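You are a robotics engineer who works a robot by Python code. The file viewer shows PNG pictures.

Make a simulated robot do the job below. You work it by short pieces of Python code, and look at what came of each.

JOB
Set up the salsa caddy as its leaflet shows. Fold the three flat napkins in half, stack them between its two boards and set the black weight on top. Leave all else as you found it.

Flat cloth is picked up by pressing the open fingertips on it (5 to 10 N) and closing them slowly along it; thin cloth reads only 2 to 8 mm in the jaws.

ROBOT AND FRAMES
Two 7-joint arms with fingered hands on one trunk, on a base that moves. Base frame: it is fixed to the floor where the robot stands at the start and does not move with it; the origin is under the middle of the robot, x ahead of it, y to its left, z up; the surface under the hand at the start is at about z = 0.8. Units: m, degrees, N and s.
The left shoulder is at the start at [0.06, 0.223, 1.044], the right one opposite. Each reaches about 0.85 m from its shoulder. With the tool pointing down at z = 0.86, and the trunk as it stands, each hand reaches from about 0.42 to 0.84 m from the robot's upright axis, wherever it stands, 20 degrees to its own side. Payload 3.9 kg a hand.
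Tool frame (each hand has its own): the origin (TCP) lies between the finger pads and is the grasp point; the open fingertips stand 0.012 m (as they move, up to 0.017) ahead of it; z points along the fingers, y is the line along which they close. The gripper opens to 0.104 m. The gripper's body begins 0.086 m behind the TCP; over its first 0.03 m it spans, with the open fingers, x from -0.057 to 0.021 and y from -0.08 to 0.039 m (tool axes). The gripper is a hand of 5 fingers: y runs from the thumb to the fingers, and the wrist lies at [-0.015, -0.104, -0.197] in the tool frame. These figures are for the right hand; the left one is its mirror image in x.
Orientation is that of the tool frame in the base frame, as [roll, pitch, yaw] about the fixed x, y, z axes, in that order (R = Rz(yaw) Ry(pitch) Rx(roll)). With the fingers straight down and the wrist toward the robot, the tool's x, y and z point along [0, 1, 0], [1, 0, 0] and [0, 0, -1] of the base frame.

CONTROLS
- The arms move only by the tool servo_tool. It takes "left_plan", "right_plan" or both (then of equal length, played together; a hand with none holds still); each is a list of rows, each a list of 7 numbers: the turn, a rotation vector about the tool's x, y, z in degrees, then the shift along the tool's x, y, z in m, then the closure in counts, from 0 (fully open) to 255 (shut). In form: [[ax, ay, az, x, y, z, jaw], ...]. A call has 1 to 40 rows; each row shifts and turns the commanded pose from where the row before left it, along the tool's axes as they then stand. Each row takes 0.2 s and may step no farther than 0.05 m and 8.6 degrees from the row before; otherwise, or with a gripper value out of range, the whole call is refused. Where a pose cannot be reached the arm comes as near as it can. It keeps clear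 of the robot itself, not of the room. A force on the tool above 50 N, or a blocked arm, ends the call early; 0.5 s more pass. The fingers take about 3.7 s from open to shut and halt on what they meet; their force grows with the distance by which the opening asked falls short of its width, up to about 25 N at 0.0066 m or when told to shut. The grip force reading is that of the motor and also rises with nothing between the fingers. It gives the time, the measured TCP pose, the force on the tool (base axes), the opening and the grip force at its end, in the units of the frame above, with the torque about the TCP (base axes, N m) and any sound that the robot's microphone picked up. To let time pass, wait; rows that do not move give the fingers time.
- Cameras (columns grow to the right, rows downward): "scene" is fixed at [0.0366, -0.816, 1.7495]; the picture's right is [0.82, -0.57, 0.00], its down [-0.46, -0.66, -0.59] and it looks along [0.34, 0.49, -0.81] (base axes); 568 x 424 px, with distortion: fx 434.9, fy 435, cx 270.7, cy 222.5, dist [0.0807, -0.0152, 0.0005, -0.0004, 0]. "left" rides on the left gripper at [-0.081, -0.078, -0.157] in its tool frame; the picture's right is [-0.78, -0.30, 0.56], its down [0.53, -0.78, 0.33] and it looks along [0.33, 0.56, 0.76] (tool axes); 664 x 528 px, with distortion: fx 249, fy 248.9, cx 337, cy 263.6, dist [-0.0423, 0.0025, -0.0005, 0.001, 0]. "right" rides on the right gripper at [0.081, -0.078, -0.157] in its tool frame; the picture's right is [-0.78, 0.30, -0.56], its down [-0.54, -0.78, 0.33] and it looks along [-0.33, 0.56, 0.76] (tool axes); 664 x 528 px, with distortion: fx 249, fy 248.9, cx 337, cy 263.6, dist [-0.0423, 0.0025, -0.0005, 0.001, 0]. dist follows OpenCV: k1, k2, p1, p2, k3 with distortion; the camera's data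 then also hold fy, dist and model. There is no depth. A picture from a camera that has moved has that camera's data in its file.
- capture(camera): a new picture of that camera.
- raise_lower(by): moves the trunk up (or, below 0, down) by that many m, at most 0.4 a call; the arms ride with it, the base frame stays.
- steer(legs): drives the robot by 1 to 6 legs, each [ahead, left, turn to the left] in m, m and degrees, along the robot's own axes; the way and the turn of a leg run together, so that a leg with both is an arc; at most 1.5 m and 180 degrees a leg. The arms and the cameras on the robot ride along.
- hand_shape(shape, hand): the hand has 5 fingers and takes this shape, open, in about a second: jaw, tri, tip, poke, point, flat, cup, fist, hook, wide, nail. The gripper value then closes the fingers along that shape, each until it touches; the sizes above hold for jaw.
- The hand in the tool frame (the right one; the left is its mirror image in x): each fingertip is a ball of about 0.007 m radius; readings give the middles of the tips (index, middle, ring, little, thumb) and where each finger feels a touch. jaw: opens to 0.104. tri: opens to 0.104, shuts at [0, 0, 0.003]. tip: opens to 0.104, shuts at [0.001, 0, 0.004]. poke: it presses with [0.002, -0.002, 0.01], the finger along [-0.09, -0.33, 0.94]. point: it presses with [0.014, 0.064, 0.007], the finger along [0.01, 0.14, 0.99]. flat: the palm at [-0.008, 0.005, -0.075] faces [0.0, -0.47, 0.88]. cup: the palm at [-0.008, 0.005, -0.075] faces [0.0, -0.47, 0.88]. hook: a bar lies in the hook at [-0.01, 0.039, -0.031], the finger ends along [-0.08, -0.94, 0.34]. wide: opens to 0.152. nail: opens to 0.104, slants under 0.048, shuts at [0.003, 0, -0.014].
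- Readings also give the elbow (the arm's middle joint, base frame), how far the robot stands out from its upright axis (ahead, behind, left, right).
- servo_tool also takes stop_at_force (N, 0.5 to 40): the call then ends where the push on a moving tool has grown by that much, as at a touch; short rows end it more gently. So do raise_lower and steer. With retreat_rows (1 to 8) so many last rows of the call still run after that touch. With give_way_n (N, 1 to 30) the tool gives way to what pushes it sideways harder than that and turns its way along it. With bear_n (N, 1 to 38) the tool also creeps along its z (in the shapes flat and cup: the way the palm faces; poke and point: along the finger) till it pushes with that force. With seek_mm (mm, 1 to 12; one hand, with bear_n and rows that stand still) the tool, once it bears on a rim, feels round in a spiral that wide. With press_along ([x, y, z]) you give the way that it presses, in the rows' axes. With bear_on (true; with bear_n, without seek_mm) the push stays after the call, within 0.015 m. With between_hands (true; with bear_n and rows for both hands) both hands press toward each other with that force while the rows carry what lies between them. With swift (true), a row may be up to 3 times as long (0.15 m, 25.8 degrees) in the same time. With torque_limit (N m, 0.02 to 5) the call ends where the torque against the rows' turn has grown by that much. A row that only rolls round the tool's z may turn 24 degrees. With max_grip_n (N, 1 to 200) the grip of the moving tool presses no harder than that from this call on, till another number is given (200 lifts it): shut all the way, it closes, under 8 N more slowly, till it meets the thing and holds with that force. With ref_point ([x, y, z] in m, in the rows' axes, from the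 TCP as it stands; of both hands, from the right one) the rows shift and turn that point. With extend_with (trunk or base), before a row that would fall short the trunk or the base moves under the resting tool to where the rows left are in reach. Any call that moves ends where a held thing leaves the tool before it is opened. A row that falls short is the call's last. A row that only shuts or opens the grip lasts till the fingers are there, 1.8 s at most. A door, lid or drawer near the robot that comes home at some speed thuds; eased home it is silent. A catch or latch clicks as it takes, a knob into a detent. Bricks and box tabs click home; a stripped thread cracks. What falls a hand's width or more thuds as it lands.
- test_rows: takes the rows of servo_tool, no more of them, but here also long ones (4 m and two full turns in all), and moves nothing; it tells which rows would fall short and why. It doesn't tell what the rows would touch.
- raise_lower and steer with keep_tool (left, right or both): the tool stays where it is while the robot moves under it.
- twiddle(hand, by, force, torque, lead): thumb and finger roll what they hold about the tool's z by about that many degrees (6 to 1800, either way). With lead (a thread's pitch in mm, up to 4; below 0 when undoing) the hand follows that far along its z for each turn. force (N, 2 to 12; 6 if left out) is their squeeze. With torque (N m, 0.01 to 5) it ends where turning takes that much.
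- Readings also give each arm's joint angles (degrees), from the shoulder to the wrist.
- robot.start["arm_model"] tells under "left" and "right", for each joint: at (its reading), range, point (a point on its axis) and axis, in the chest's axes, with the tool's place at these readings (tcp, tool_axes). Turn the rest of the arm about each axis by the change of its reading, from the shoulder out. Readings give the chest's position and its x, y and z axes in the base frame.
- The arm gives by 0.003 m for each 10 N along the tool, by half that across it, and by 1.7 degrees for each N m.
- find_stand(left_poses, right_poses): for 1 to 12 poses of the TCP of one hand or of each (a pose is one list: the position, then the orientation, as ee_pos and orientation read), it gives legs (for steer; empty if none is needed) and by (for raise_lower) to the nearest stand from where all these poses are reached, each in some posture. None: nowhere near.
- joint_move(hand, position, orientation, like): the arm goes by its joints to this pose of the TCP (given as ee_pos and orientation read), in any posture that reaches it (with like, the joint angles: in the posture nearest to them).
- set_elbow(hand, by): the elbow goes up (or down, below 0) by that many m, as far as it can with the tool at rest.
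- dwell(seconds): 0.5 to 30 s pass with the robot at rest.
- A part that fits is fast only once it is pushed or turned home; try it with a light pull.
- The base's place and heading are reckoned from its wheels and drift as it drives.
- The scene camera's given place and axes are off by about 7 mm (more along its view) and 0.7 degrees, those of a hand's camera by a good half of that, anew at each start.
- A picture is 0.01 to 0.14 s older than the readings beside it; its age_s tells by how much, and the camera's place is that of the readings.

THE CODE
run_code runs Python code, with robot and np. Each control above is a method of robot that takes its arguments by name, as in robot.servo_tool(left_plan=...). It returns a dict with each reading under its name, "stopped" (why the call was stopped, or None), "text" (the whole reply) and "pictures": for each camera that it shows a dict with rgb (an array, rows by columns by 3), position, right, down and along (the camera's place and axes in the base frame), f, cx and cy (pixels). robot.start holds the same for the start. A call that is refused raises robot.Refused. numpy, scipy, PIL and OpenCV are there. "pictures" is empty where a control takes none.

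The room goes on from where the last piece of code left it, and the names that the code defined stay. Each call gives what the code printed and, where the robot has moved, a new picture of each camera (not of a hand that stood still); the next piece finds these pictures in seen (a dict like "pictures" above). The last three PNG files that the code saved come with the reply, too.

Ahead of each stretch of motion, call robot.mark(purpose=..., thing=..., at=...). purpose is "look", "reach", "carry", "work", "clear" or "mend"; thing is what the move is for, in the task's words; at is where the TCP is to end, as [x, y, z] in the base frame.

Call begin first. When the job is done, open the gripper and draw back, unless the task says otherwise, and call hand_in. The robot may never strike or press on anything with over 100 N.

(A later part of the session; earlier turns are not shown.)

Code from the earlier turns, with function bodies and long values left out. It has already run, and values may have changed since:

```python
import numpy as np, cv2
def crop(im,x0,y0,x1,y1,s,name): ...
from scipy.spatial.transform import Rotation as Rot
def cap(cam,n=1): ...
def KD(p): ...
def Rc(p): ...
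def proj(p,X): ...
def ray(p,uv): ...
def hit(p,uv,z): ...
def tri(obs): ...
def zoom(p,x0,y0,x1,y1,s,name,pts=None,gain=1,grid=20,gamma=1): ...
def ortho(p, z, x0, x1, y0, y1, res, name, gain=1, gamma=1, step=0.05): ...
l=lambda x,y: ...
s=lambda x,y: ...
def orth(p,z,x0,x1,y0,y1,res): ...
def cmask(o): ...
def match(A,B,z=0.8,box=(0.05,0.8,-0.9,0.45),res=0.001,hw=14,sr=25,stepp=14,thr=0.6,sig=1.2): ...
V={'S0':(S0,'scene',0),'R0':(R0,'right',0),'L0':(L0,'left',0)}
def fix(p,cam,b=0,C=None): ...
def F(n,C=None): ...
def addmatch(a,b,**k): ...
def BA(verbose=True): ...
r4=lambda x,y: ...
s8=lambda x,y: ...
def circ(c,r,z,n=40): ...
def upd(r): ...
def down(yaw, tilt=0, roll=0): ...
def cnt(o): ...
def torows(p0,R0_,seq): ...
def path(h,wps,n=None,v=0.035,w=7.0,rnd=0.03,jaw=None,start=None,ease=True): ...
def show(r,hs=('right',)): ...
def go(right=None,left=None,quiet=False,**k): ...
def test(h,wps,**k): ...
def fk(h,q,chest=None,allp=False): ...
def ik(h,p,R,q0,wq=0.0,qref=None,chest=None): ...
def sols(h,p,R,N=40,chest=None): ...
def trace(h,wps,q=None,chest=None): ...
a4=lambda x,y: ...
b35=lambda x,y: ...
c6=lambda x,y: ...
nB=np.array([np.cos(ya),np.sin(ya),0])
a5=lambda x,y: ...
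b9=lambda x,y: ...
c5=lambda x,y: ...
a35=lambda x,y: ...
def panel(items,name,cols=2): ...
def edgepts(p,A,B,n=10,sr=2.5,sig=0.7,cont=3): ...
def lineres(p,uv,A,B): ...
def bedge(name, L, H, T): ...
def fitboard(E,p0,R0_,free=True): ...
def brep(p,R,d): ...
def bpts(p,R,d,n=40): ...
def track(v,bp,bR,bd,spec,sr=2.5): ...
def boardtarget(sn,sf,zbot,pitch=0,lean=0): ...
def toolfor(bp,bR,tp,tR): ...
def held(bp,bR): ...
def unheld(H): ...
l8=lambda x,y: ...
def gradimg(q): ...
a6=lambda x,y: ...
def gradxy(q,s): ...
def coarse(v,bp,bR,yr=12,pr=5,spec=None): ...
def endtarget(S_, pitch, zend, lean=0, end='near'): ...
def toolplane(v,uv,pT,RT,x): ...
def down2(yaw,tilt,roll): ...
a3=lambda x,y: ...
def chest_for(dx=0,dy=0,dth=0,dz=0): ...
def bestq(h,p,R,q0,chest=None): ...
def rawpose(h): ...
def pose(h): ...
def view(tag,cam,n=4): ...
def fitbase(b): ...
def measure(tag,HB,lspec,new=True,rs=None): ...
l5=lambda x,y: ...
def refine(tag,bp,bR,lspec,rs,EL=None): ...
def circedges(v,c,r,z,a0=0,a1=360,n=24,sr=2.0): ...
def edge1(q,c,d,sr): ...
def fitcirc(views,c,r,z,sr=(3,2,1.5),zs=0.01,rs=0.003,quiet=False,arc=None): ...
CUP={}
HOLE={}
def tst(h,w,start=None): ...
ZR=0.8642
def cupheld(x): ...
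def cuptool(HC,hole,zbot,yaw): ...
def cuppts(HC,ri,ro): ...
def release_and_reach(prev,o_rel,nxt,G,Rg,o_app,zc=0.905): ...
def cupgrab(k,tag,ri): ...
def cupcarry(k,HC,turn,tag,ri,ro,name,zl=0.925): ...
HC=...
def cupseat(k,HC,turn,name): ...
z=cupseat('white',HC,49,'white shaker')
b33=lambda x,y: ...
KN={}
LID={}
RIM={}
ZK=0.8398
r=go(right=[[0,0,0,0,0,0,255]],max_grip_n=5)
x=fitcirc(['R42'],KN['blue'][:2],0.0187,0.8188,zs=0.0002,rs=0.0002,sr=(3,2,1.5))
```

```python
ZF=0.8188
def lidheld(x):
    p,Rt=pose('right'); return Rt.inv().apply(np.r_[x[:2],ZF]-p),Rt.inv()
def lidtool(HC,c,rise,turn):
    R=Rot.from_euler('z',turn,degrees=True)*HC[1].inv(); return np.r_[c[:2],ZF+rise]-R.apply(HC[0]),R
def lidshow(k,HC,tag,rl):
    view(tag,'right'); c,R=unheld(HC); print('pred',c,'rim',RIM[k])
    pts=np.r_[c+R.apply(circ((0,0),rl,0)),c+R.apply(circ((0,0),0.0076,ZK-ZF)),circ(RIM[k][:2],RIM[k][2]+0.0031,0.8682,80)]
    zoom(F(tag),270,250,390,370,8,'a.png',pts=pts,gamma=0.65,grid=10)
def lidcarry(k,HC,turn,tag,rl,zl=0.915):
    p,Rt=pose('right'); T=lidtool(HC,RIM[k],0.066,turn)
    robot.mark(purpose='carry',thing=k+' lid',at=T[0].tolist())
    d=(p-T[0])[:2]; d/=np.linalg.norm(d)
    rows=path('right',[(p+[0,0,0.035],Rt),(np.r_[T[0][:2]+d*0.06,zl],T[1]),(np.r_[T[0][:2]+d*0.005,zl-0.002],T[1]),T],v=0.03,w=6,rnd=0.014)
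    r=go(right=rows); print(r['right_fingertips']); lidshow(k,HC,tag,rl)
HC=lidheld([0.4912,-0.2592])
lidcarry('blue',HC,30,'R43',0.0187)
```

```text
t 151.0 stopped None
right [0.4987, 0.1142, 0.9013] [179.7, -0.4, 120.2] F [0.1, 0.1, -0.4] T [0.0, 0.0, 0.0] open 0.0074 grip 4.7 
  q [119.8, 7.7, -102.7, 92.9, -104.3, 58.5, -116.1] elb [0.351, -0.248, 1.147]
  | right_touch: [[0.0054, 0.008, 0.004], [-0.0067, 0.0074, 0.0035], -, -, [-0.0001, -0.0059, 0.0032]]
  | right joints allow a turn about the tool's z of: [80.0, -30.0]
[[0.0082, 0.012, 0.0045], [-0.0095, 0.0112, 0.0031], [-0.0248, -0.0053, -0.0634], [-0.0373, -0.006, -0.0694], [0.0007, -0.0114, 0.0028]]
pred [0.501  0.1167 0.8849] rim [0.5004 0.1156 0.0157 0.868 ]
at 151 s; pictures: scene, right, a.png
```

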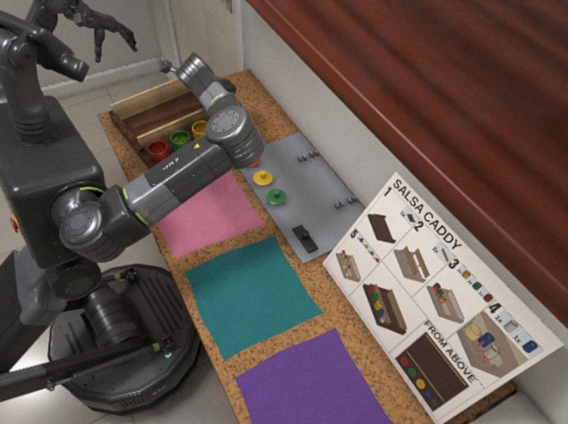

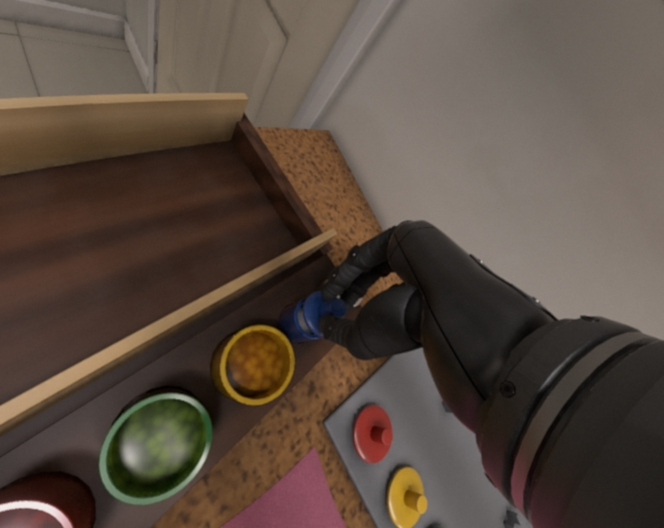

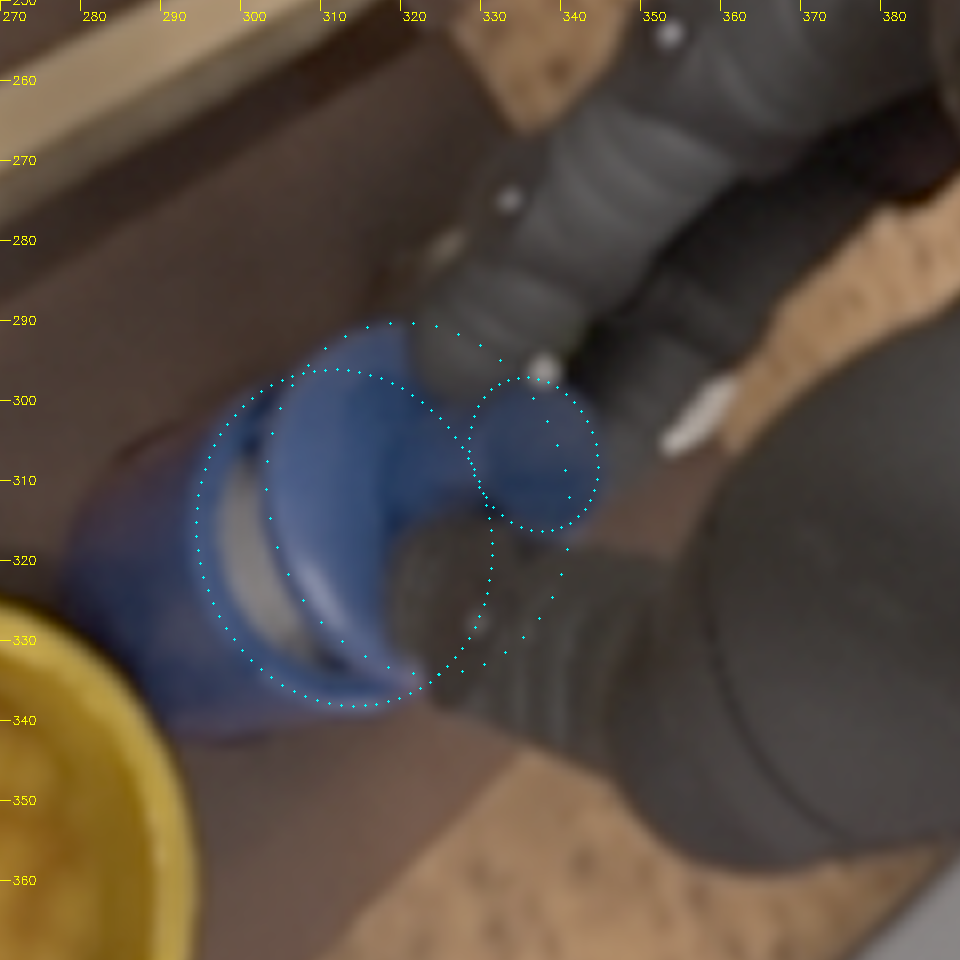

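```python
def lidseat(k,HC,turn):
    T0=lidtool(HC,RIM[k],0.0625,turn); T=lidtool(HC,RIM[k],0.046,turn)
    robot.mark(purpose='carry',thing=k+' lid',at=T[0].tolist())
    r=go(right=path('right',[T0],n=2,ease=False)+path('right',[T],n=6,ease=False,start=T0),stop_at_force=2.5)
    c,R=unheld(HC); print('rise',c[2]-ZF,c); return c[2]-ZF
rise=lidseat('blue',HC,30); lidshow('blue',HC,'R44',0.0187)
```

```text
t 153.2 stopped stopped in row 8 (right hand): the force on the tool changed by as much as was asked; the commanded pose now lies on the row's line, as far along as the tool got
right [0.4984, 0.1132, 0.8876] [-179.8, -0.2, 120.2] F [-0.5, 0.0, 1.1] T [0.0, -0.05, -0.01] open 0.0074 grip 4.9 
  q [118.7, 7.4, -103.6, 92.9, -105.4, 58.1, -115.5] elb [0.353, -0.247, 1.141]
  | right_touch: [[0.0051, 0.0068, 0.0039], [-0.0057, 0.0065, 0.0035], -, -, [-0.0002, -0.0058, 0.003]]
  | right joints allow a turn about the tool's z of: [90.0, -30.0]
  | stopped in row 8 (right hand): the force on the tool changed by as much as was asked; the commanded pose now lies on the row's line, as far along as the tool got
rise 0.052383821072459535 [0.5006 0.1155 0.8712]
pred [0.5006 0.1155 0.8712] rim [0.5004 0.1156 0.0157 0.868 ]
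at 153 s; pictures: scene, right, a.png
```

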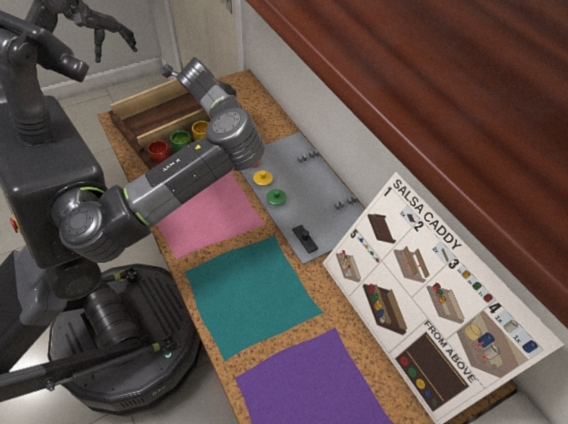

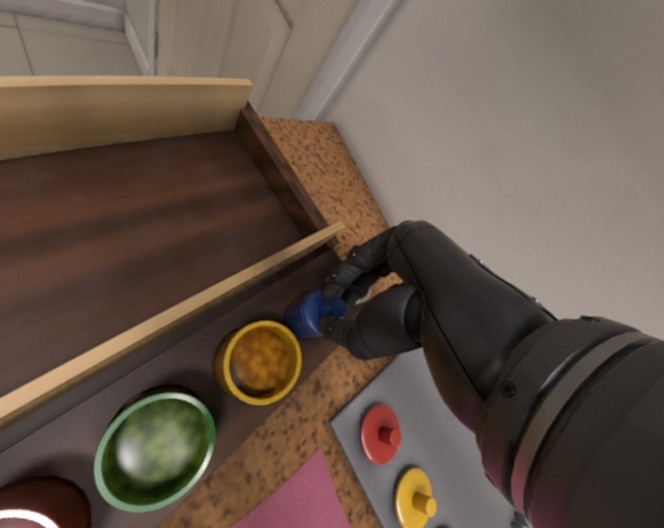

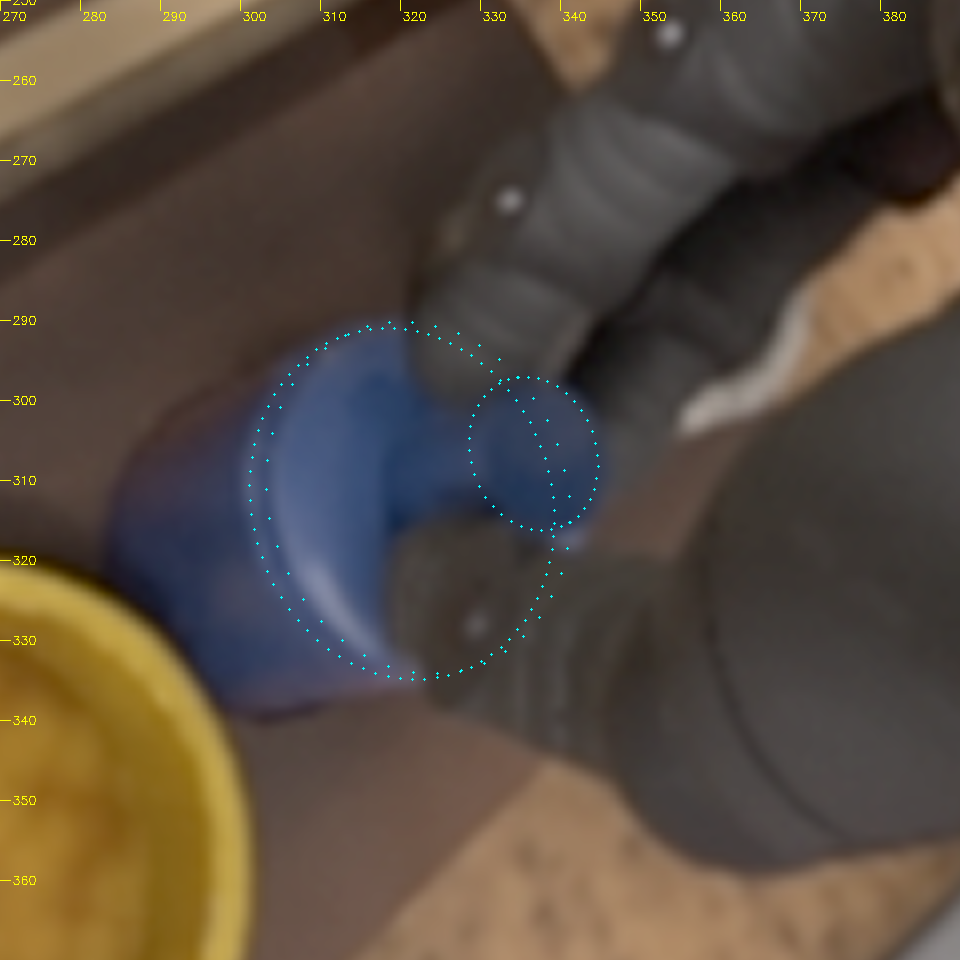

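```python
def lidpick(prev,k,yaw,tag,rl):
    Rg=down(yaw); G=np.r_[KN[k][:2],ZK-0.0055]-Rg.apply([0,0.0018,0])
    p,Rt=pose('right')
    robot.mark(purpose='clear',thing=prev,at=[p[0],p[1],0.918])
    go(right=[[0,0,0,0,0,0,cnt(0.03)]],quiet=True)
    robot.mark(purpose='reach',thing=k+' lid',at=G.tolist())
    d=(p-G)[:2]; d/=np.linalg.norm(d)
    rows=path('right',[(np.r_[p[:2],0.92],Rt),(np.r_[p[:2]-d*0.06,0.92],Rot.concatenate([Rt,Rt,Rg]).mean()),(G+[d[0]*0.01,d[1]*0.01,0.045],Rg),(G+[0,0,0.02],Rg)],v=0.034,w=7,rnd=0.014)
    go(right=rows,quiet=True)
    r=go(right=path('right',[(G,Rg)],n=3),quiet=True); print('at',pose('right')[0],'goal',G,'F',r['right_contact_force'])
    r=go(right=[[0,0,0,0,0,0,255]],max_grip_n=5); print(r['right_fingertips'])
    view(tag,'right'); x=fitcirc([tag],KN[k][:2],rl,ZF,zs=0.0002,rs=0.0002,sr=(3,2,1.5))
    xk=fitcirc([tag],x[:2],0.0076,ZK,zs=0.0002,rs=0.0002,sr=(2,1.5))
    zoom(F(tag),270,250,390,370,8,'b.png',pts=np.r_[circ(x[:2],x[2],x[3]),circ(x[:2],0.0076,ZK)],gamma=0.7,grid=10)
    return lidheld(x)
HC=lidpick('blue lid','yellow',8,'R45',0.0278)
lidcarry('yellow',HC,22,'R46',0.0278,zl=0.918)
```

```text
at [ 0.5025 -0.1166  0.835 ] goal [ 0.5026 -0.1163  0.8343] F [0.2, 0.0, -0.3]
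t 160.3 stopped None
right [0.5024, -0.1174, 0.8346] [180.0, 0.1, 98.2] F [0.0, 0.0, -0.4] T [0.01, -0.01, 0.0] open 0.0102 grip 3.5 
  q [119.1, 39.7, -114.1, 116.4, -120.4, 61.4, -100.3] elb [0.294, -0.419, 1.117]
  | right_touch: [[0.0063, 0.0073, 0.0037], [-0.0047, 0.0061, 0.0042], -, -, [0.0013, -0.0076, 0.0033]]
  | right joints allow a turn about the tool's z of: [310.0, -40.0]
[[0.0086, 0.0119, 0.0038], [-0.0093, 0.0101, 0.004], [-0.0251, -0.0073, -0.0594], [-0.036, -0.0082, -0.0646], [-0.0006, -0.013, 0.0028]]
    R45 16 mad 0.21
  -> [ 0.504  -0.1153  0.0279  0.8188]
    R45 21 mad 0.25
  -> [ 0.5038 -0.1155  0.008   0.8398]
t 163.4 stopped None
right [0.44, 0.1104, 0.9005] [179.6, 0.2, 120.1] F [0.0, 0.1, -0.8] T [-0.01, -0.01, -0.01] open 0.0102 grip 5.0 
  q [123.2, 8.6, -102.5, 105.2, -107.4, 62.0, -104.5] elb [0.344, -0.254, 1.164]
  | right_touch: [[0.0062, 0.0073, 0.004], [-0.0042, 0.0059, 0.0037], -, -, [0.0014, -0.0061, 0.0029]]
  | right joints allow a turn about the tool's z of: [90.0, -40.0]
[[0.0079, 0.0127, 0.0033], [-0.0085, 0.0087, 0.0038], [-0.0252, -0.0042, -0.0643], [-0.0376, -0.007, -0.0689], [-0.0005, -0.0119, 0.0013]]
pred [0.4414 0.113  0.8847] rim [0.4406 0.1126 0.0245 0.8681]
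at 163 s; pictures: scene, right, b.png, a.png
```

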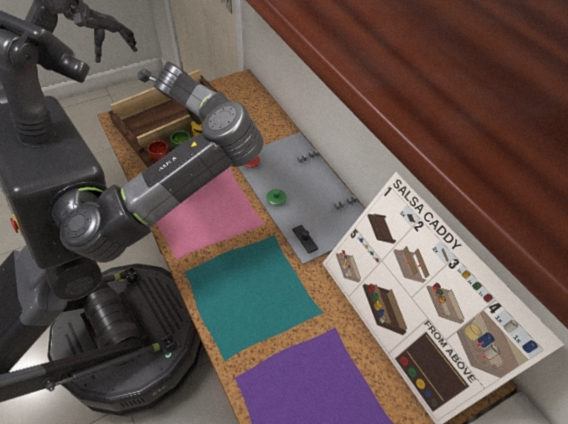

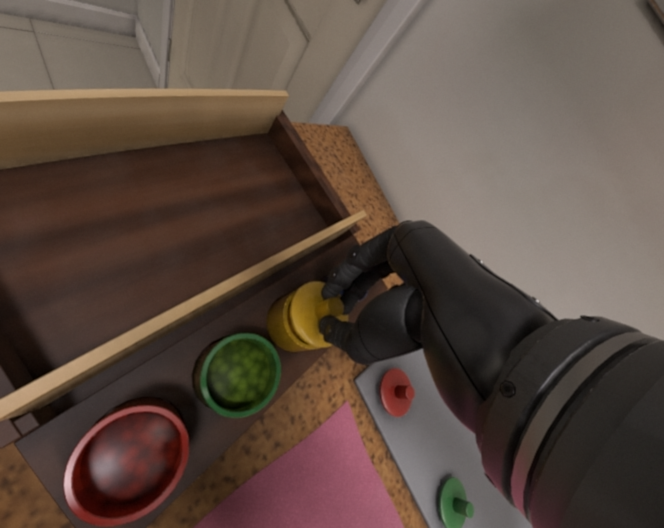

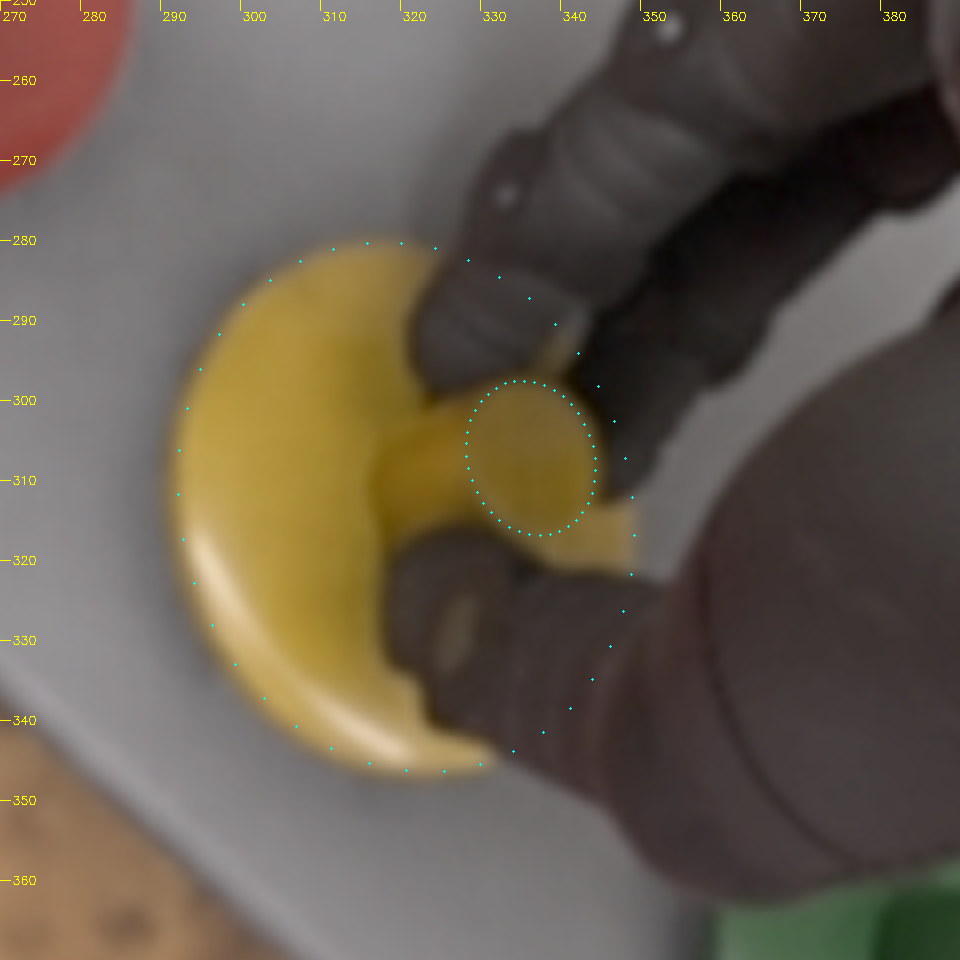

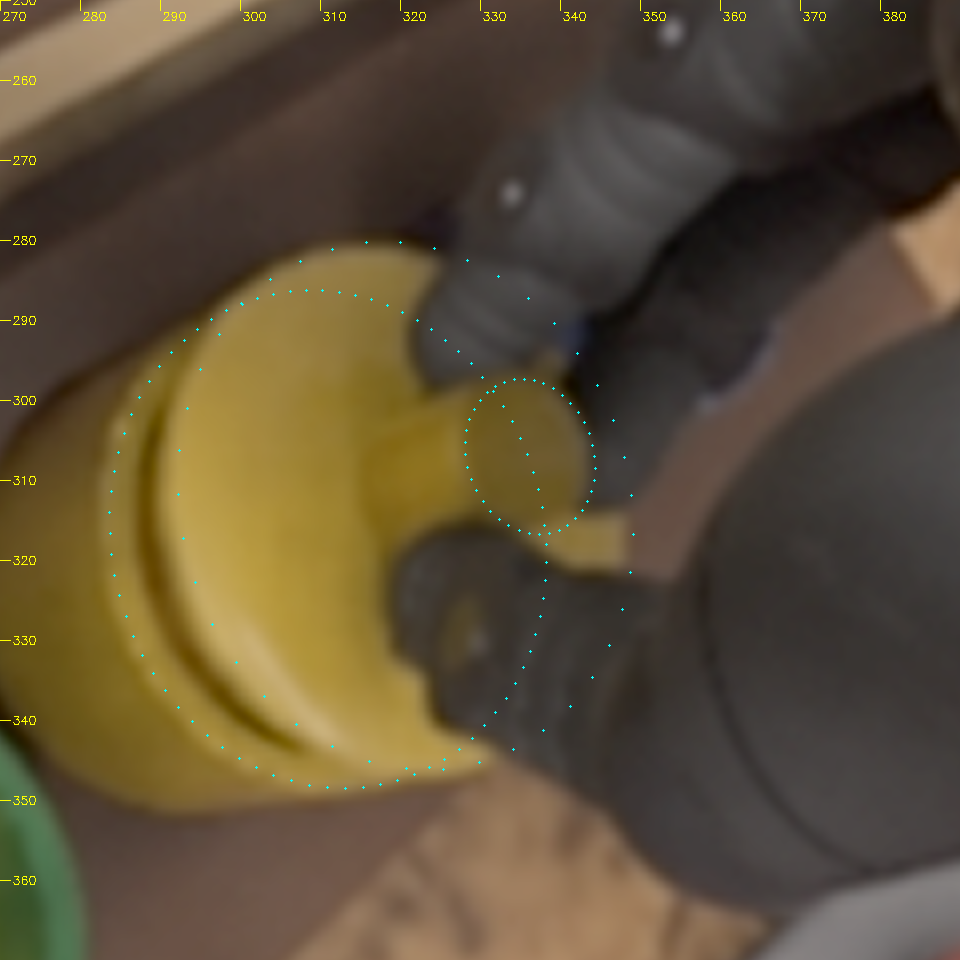

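```python
def lidrefit(HC,tag,rl):
    c,R=unheld(HC); x=fitcirc([tag],c[:2],0.0078,c[2]+ZK-ZF,zs=0.0001,rs=0.0002,sr=(2,1.5),quiet=True)
    d=np.r_[x[:2]-(c+R.apply([0,0,ZK-ZF]))[:2],0]; print('knob shift mm',d*1e3); d=np.clip(d,-0.0015,0.0015)
    return HC[0]+pose('right')[1].inv().apply(d),HC[1]
HC=lidrefit(HC,'R46',0.0278)
rise=lidseat('yellow',HC,22)
if rise<0.055:
    HC=lidpick('yellow lid','green',4,'R47',0.0278)
    lidcarry('green',HC,26,'R48',0.0278,zl=0.918)
    HC=lidrefit(HC,'R48',0.0278)
```

```text
knob shift mm [-0.0951  0.7036  0.    ]
t 165.4 stopped stopped in row 8 (right hand): the force on the tool changed by as much as was asked; the commanded pose now lies on the row's line, as far along as the tool got
right [0.4393, 0.1094, 0.8883] [-179.7, -0.1, 120.1] F [-0.1, -0.3, 0.9] T [0.02, -0.03, -0.01] open 0.0087 grip 3.5 
  q [122.0, 8.5, -103.3, 105.2, -108.3, 61.5, -104.1] elb [0.347, -0.253, 1.157]
  | right_touch: [[0.0065, 0.0083, 0.0039], [-0.0038, 0.0044, 0.0045], -, -, [0.0022, -0.0074, 0.0032]]
  | right joints allow a turn about the tool's z of: [100.0, -40.0]
  | stopped in row 8 (right hand): the force on the tool changed by as much as was asked; the commanded pose now lies on the row's line, as far along as the tool got
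rise 0.05369570389052458 [0.4404 0.1127 0.8725]
at [ 0.494  -0.1956  0.8344] goal [ 0.4939 -0.1951  0.8343] F [0.2, 0.5, 0.0]
t 173.3 stopped None
right [0.4938, -0.1966, 0.8342] [179.9, 0.1, 94.1] F [0.0, 0.1, -0.2] T [-0.02, -0.03, -0.02] open 0.0077 grip 4.2 
  q [120.5, 53.1, -115.9, 120.5, -121.2, 60.8, -105.8] elb [0.243, -0.475, 1.104]
  | right_touch: [[0.0063, 0.0078, 0.0035], [-0.0049, 0.0071, 0.0041], -, -, [0.0003, -0.0058, 0.0031]]
  | right joints allow a turn about the tool's z of: [310.0, -40.0]
[[0.0085, 0.0119, 0.0035], [-0.0085, 0.0098, 0.004], [-0.0239, -0.0068, -0.0605], [-0.0356, -0.0073, -0.0659], [0.0009, -0.0112, 0.0022]]
    R47 19 mad 0.29
  -> [ 0.4962 -0.1942  0.0273  0.8188]
    R47 21 mad 0.33
  -> [ 0.4959 -0.1944  0.0078  0.8398]
t 177.0 stopped None
right [0.3677, 0.1067, 0.8998] [-179.8, 0.0, 119.7] F [0.2, 0.2, -0.7] T [-0.02, 0.02, -0.01] open 0.0068 grip 4.8 
  q [125.7, 7.6, -100.3, 117.2, -108.7, 67.5, -91.7] elb [0.338, -0.247, 1.179]
  | right_touch: [[0.0066, 0.008, 0.004], [-0.0054, 0.0067, 0.0038], -, -, [-0.0007, -0.0055, 0.003]]
  | right joints allow a turn about the tool's z of: [90.0, -50.0]
[[0.0085, 0.0119, 0.0035], [-0.0085, 0.0098, 0.004], [-0.0247, -0.0048, -0.0639], [-0.0374, -0.0074, -0.0693], [0.0009, -0.0112, 0.0022]]
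pred [0.3694 0.1101 0.8844] rim [0.3686 0.1101 0.0245 0.8687]
knob shift mm [ 0.4744 -0.2498  0.    ]
at 177 s; pictures: scene, right, b.png, a.png
```

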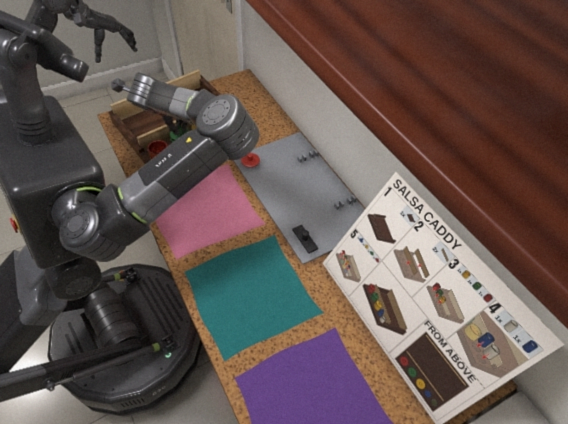

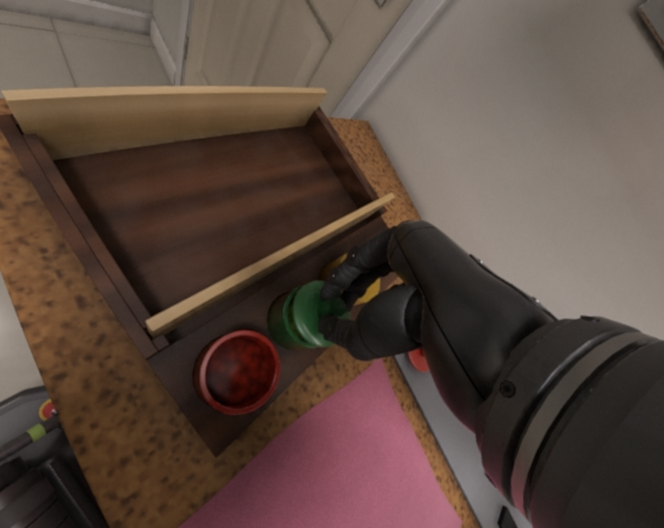

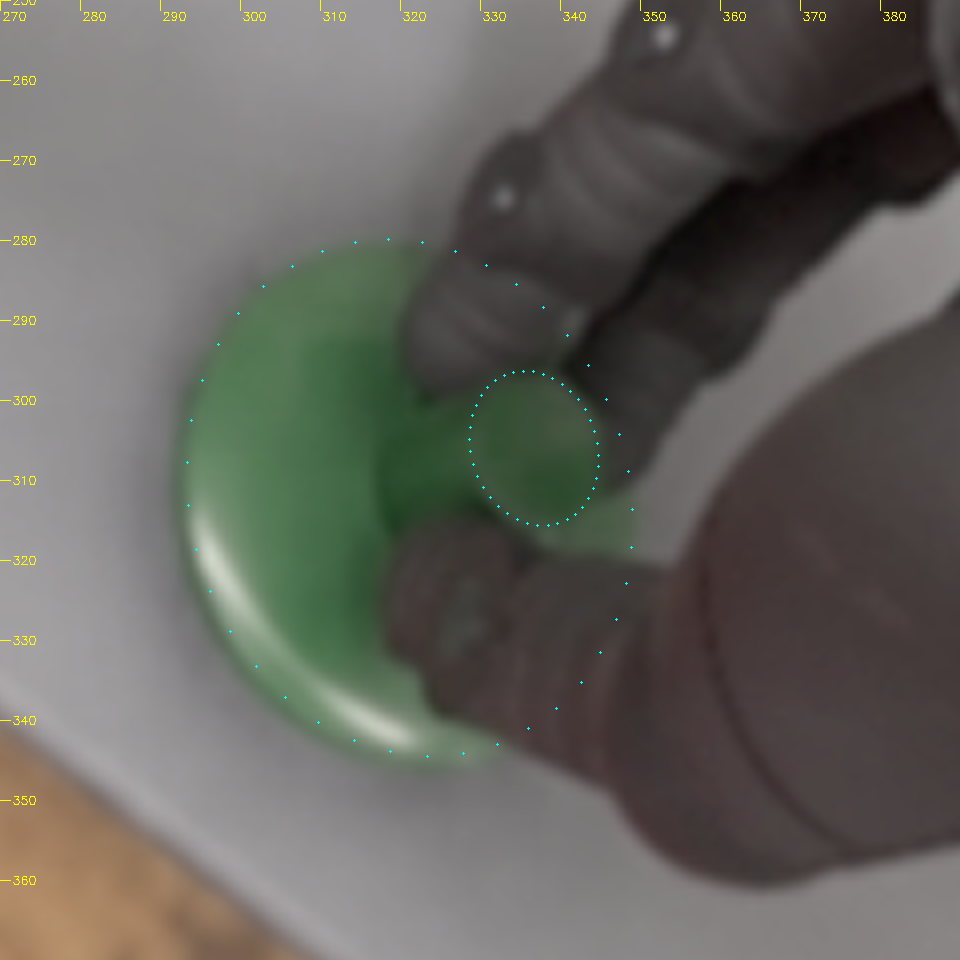

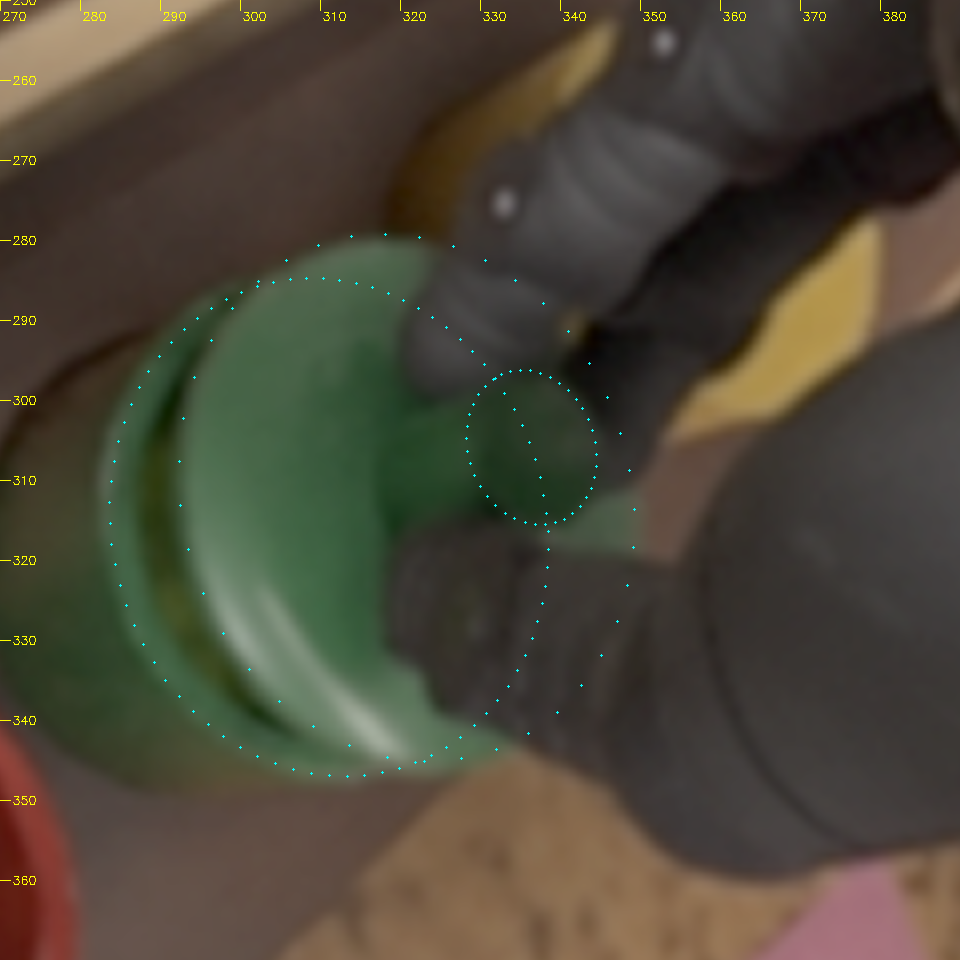

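```python
rise=lidseat('green',HC,26)
if rise<0.055:
    HC=lidpick('green lid','red',14,'R49',0.0278)
    lidcarry('red',HC,31,'R50',0.0278,zl=0.922)
    HC=lidrefit(HC,'R50',0.0278)
```

```text
t 179.1 stopped stopped in row 8 (right hand): the force on the tool changed by as much as was asked; the commanded pose now lies on the row's line, as far along as the tool got
right [0.3668, 0.1075, 0.887] [179.7, 0.3, 120.2] F [0.2, 0.2, -0.6] T [-0.02, 0.01, -0.01] open 0.0068 grip 5.0 
  q [125.6, 6.9, -102.0, 118.0, -111.0, 66.5, -89.9] elb [0.34, -0.243, 1.176]
  | right_touch: [[0.0066, 0.0079, 0.0039], [-0.005, 0.0069, 0.0039], -, -, [-0.0002, -0.0058, 0.003]]
  | right joints allow a turn about the tool's z of: [100.0, -50.0]
  | stopped in row 8 (right hand): the force on the tool changed by as much as was asked; the commanded pose now lies on the row's line, as far along as the tool got
rise 0.052808554355747495 [0.3691 0.1107 0.8716]
at [ 0.5124 -0.037   0.835 ] goal [ 0.5119 -0.0367  0.8343] F [0.1, 0.3, -0.3]
t 185.8 stopped None
right [0.5122, -0.0376, 0.8351] [-179.8, 0.1, 104.2] F [0.1, 0.3, -0.4] T [-0.03, -0.02, -0.02] open 0.0062 grip 4.9 
  q [117.7, 27.2, -111.8, 108.9, -117.7, 60.0, -100.9] elb [0.331, -0.357, 1.121]
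  | right_touch: [[0.0061, 0.0077, 0.0049], [-0.0039, 0.0078, 0.0035], -, -, [0.0016, -0.0053, 0.0033]]
  | right joints allow a turn about the tool's z of: [320.0, -40.0]
[[0.0091, 0.0107, 0.0054], [-0.0079, 0.0118, 0.0031], [-0.0253, -0.0072, -0.061], [-0.0362, -0.0077, -0.0659], [-0.0001, -0.012, 0.0028]]
    R49 20 mad 0.41
  -> [ 0.514  -0.0358  0.0276  0.8188]
    R49 21 mad 0.41
  -> [ 0.5144 -0.0355  0.0078  0.8398]
t 189.1 stopped None
right [0.2946, 0.1064, 0.9] [179.7, 0.4, 135.1] F [0.2, 0.3, -0.8] T [-0.02, 0.01, 0.0] open 0.0074 grip 3.3 
  q [128.0, 8.0, -97.8, 128.0, -109.6, 62.9, -94.2] elb [0.333, -0.25, 1.19]
  | right_touch: [[0.0066, 0.0083, 0.0047], [-0.0044, 0.007, 0.0045], -, -, [0.0, -0.0059, 0.0034]]
  | right joints allow a turn about the tool's z of: [80.0, -50.0]
[[0.0085, 0.0117, 0.0036], [-0.009, 0.0111, 0.0044], [-0.0248, -0.0063, -0.0621], [-0.0371, -0.007, -0.0682], [-0.0001, -0.012, 0.0028]]
pred [0.296  0.1092 0.8837] rim [0.2966 0.1089 0.0245 0.8684]
knob shift mm [-1.1347  0.2844  0.    ]
at 189 s; pictures: scene, right, b.png, a.png
```

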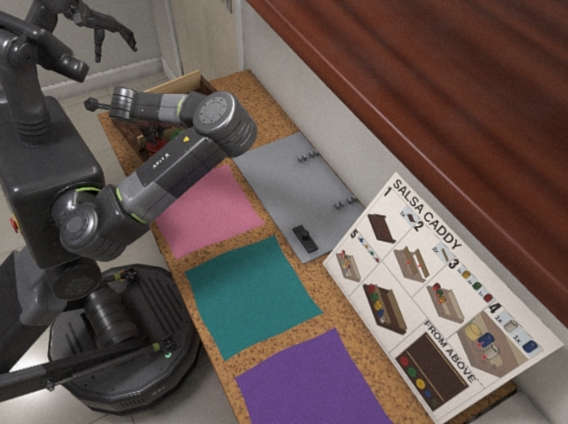

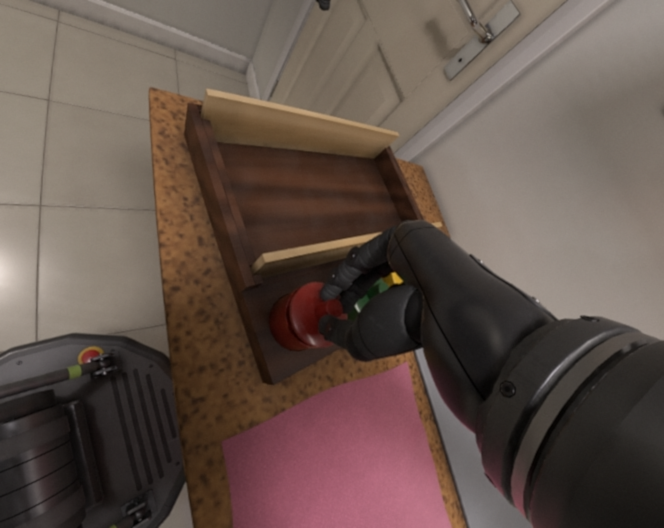

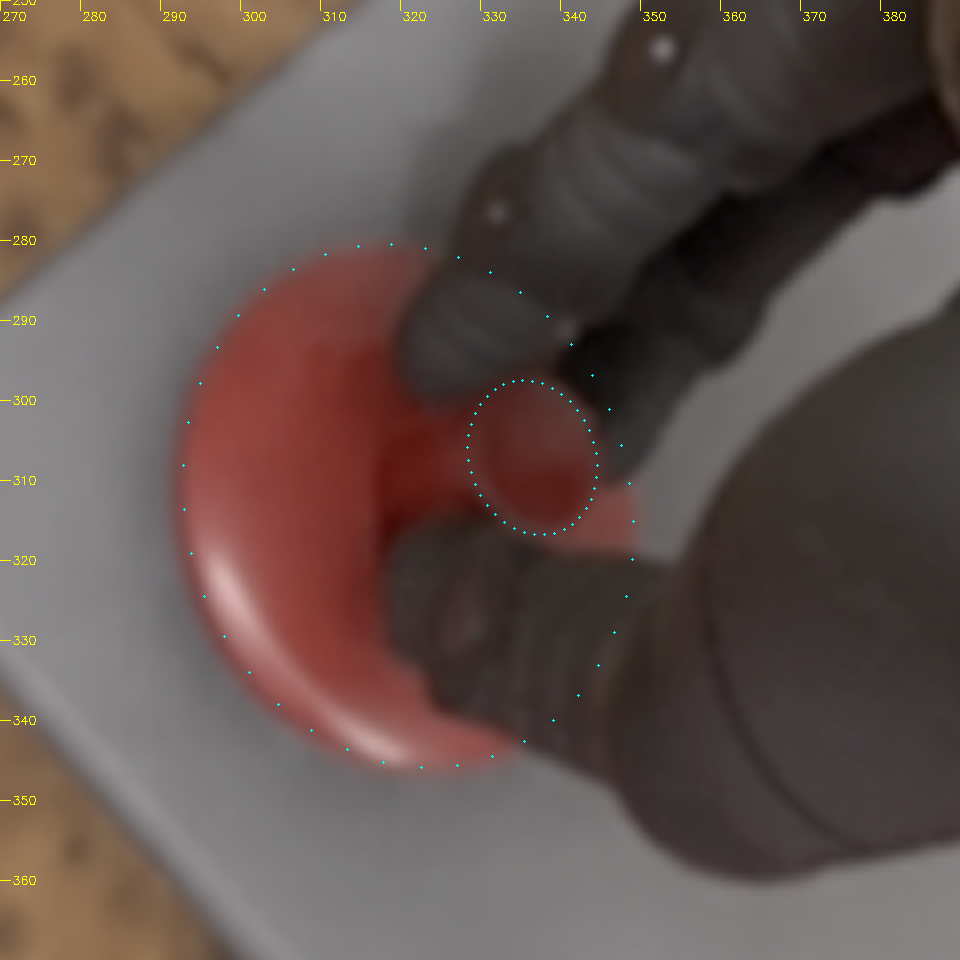

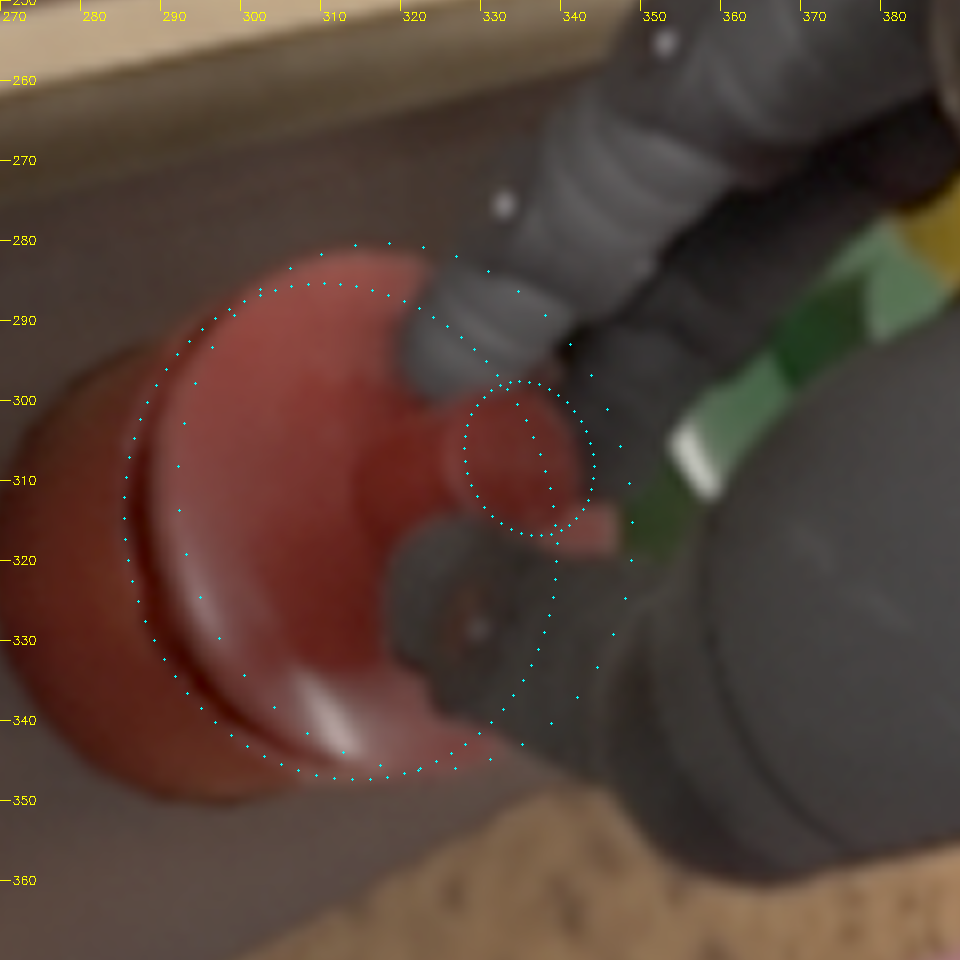

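```python
HC=(HC[0]-pose('right')[1].inv().apply([-0.0011,0.0003,0])+[0,0,0.0025],HC[1]); print(unheld(HC)[0])
rise=lidseat('red',HC,31); lidshow('red',HC,'R51',0.0278)
```

```text
[0.296  0.1092 0.8812]
t 191.1 stopped stopped in row 7 (right hand): the force on the tool changed by as much as was asked; the commanded pose now lies on the row's line, as far along as the tool got
right [0.2955, 0.1064, 0.8907] [-179.5, -0.1, 135.0] F [0.0, 0.1, 0.5] T [-0.01, -0.04, -0.03] open 0.0081 grip 4.2 
  q [126.7, 7.8, -98.7, 127.7, -110.5, 62.5, -94.2] elb [0.336, -0.249, 1.183]
  | right_touch: [[0.005, 0.0074, 0.0043], [-0.0045, 0.0065, 0.0045], -, -, [-0.0004, -0.0065, 0.0031]]
  | right joints allow a turn about the tool's z of: [80.0, -50.0]
  | stopped in row 7 (right hand): the force on the tool changed by as much as was asked; the commanded pose now lies on the row's line, as far along as the tool got
rise 0.05309372248863764 [0.2966 0.1091 0.8719]
pred [0.2966 0.1091 0.8719] rim [0.2966 0.1089 0.0245 0.8684]
at 191 s; pictures: scene, right, a.png
```

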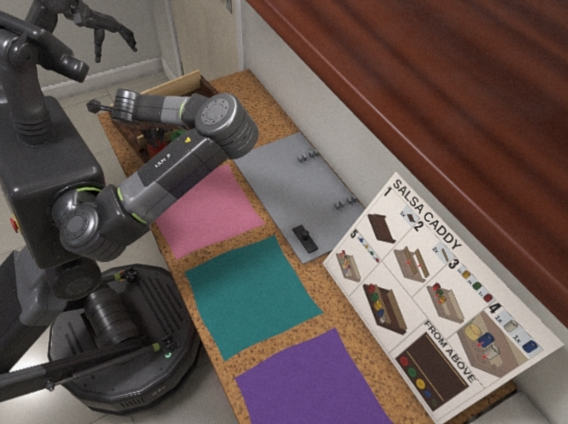

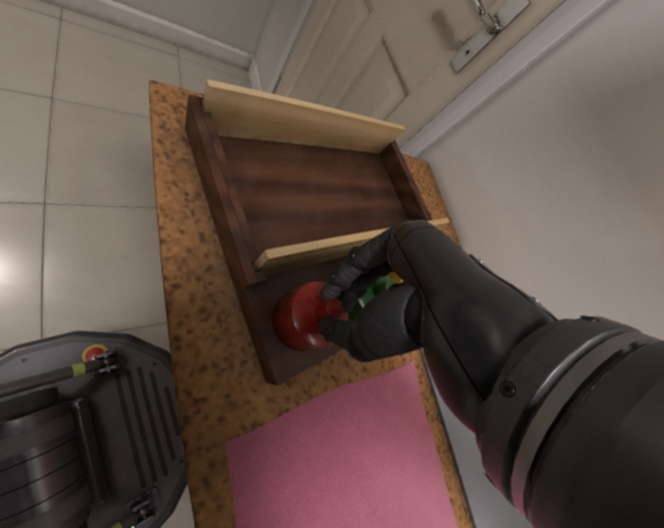

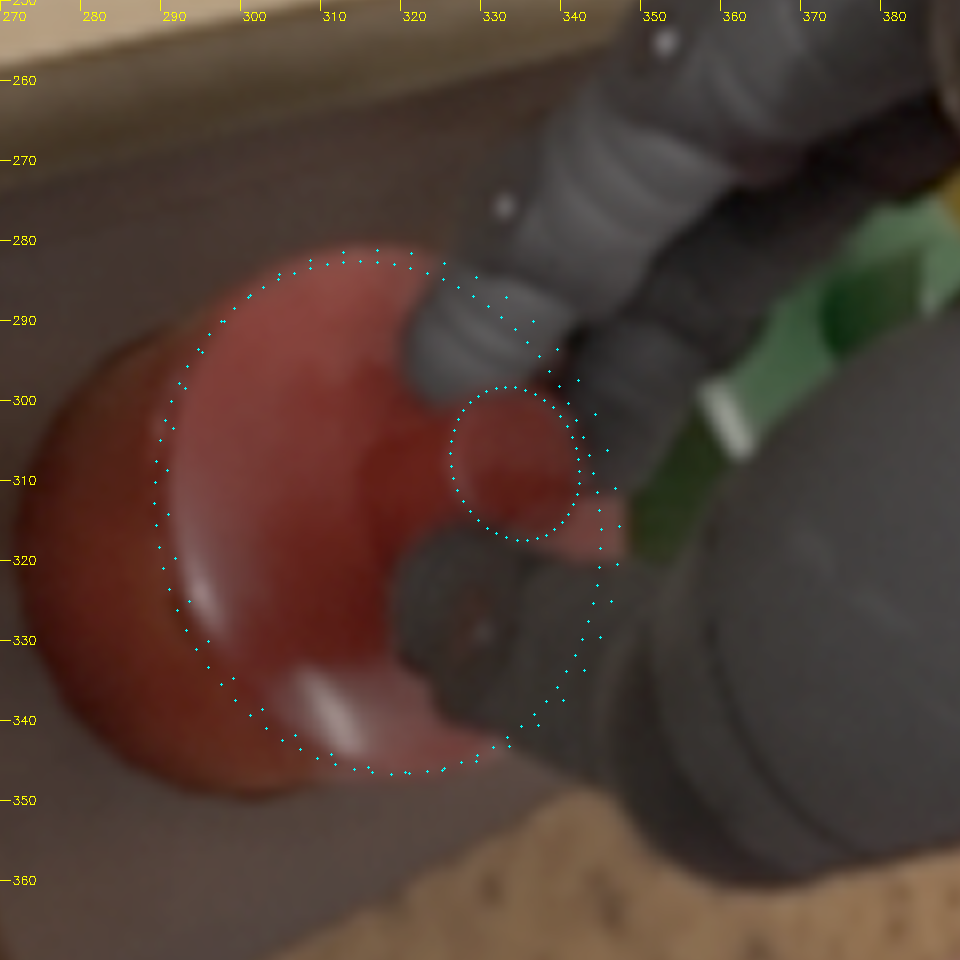

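```python
W0=np.array([0.7165,-0.0685,0])
best=[]
for v,(q,c,b) in V.items():
    if c=='scene': continue
    q=F(v); uv=np.array([(u,0) for u in range(0,664,20)]+[(663,w) for w in range(0,330,20)]); d=ray(q,uv); dn=d@nB; t=((W0-q['position'])@nB)/dn
    X=q['position']+d*t[:,None]; ok=(dn>0.05)&(X[:,1]<0.36)&(X[:,1]>-0.9)
    if ok.any(): i=np.argmax(np.where(ok,X[:,2],0)); best.append((round(X[i,2],3),v,np.round(X[i],2),uv[i]))
for b in sorted(best,key=lambda b:-b[0])[:8]: print(b)
ortho(F('S24'),0.804,0.05,0.62,-0.9,0.42,0.001,'a.png',gamma=0.8)
v=sorted(best,key=lambda b:-b[0])[0][1]; zoom(F(v),0,0,664,528,1.6,'b.png',gamma=0.8,grid=40)
```

```text
(np.float64(1.242), 'R4', array([0.76, 0.35, 1.24]), array([663, 320]))
(np.float64(1.242), 'R5', array([0.76, 0.35, 1.24]), array([663, 320]))
(np.float64(1.241), 'R23', array([ 0.68, -0.41,  1.24]), array([663, 320]))
(np.float64(1.204), 'R50', array([0.76, 0.34, 1.2 ]), array([663,   0]))
(np.float64(1.201), 'R20', array([ 0.68, -0.41,  1.2 ]), array([663, 320]))
(np.float64(1.186), 'R51', array([0.76, 0.34, 1.19]), array([663,   0]))
(np.float64(1.184), 'R1', array([ 0.68, -0.42,  1.18]), array([663, 320]))
(np.float64(1.178), 'R32', array([0.76, 0.34, 1.18]), array([663,   0]))
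at 191 s; pictures: a.png, b.png
```

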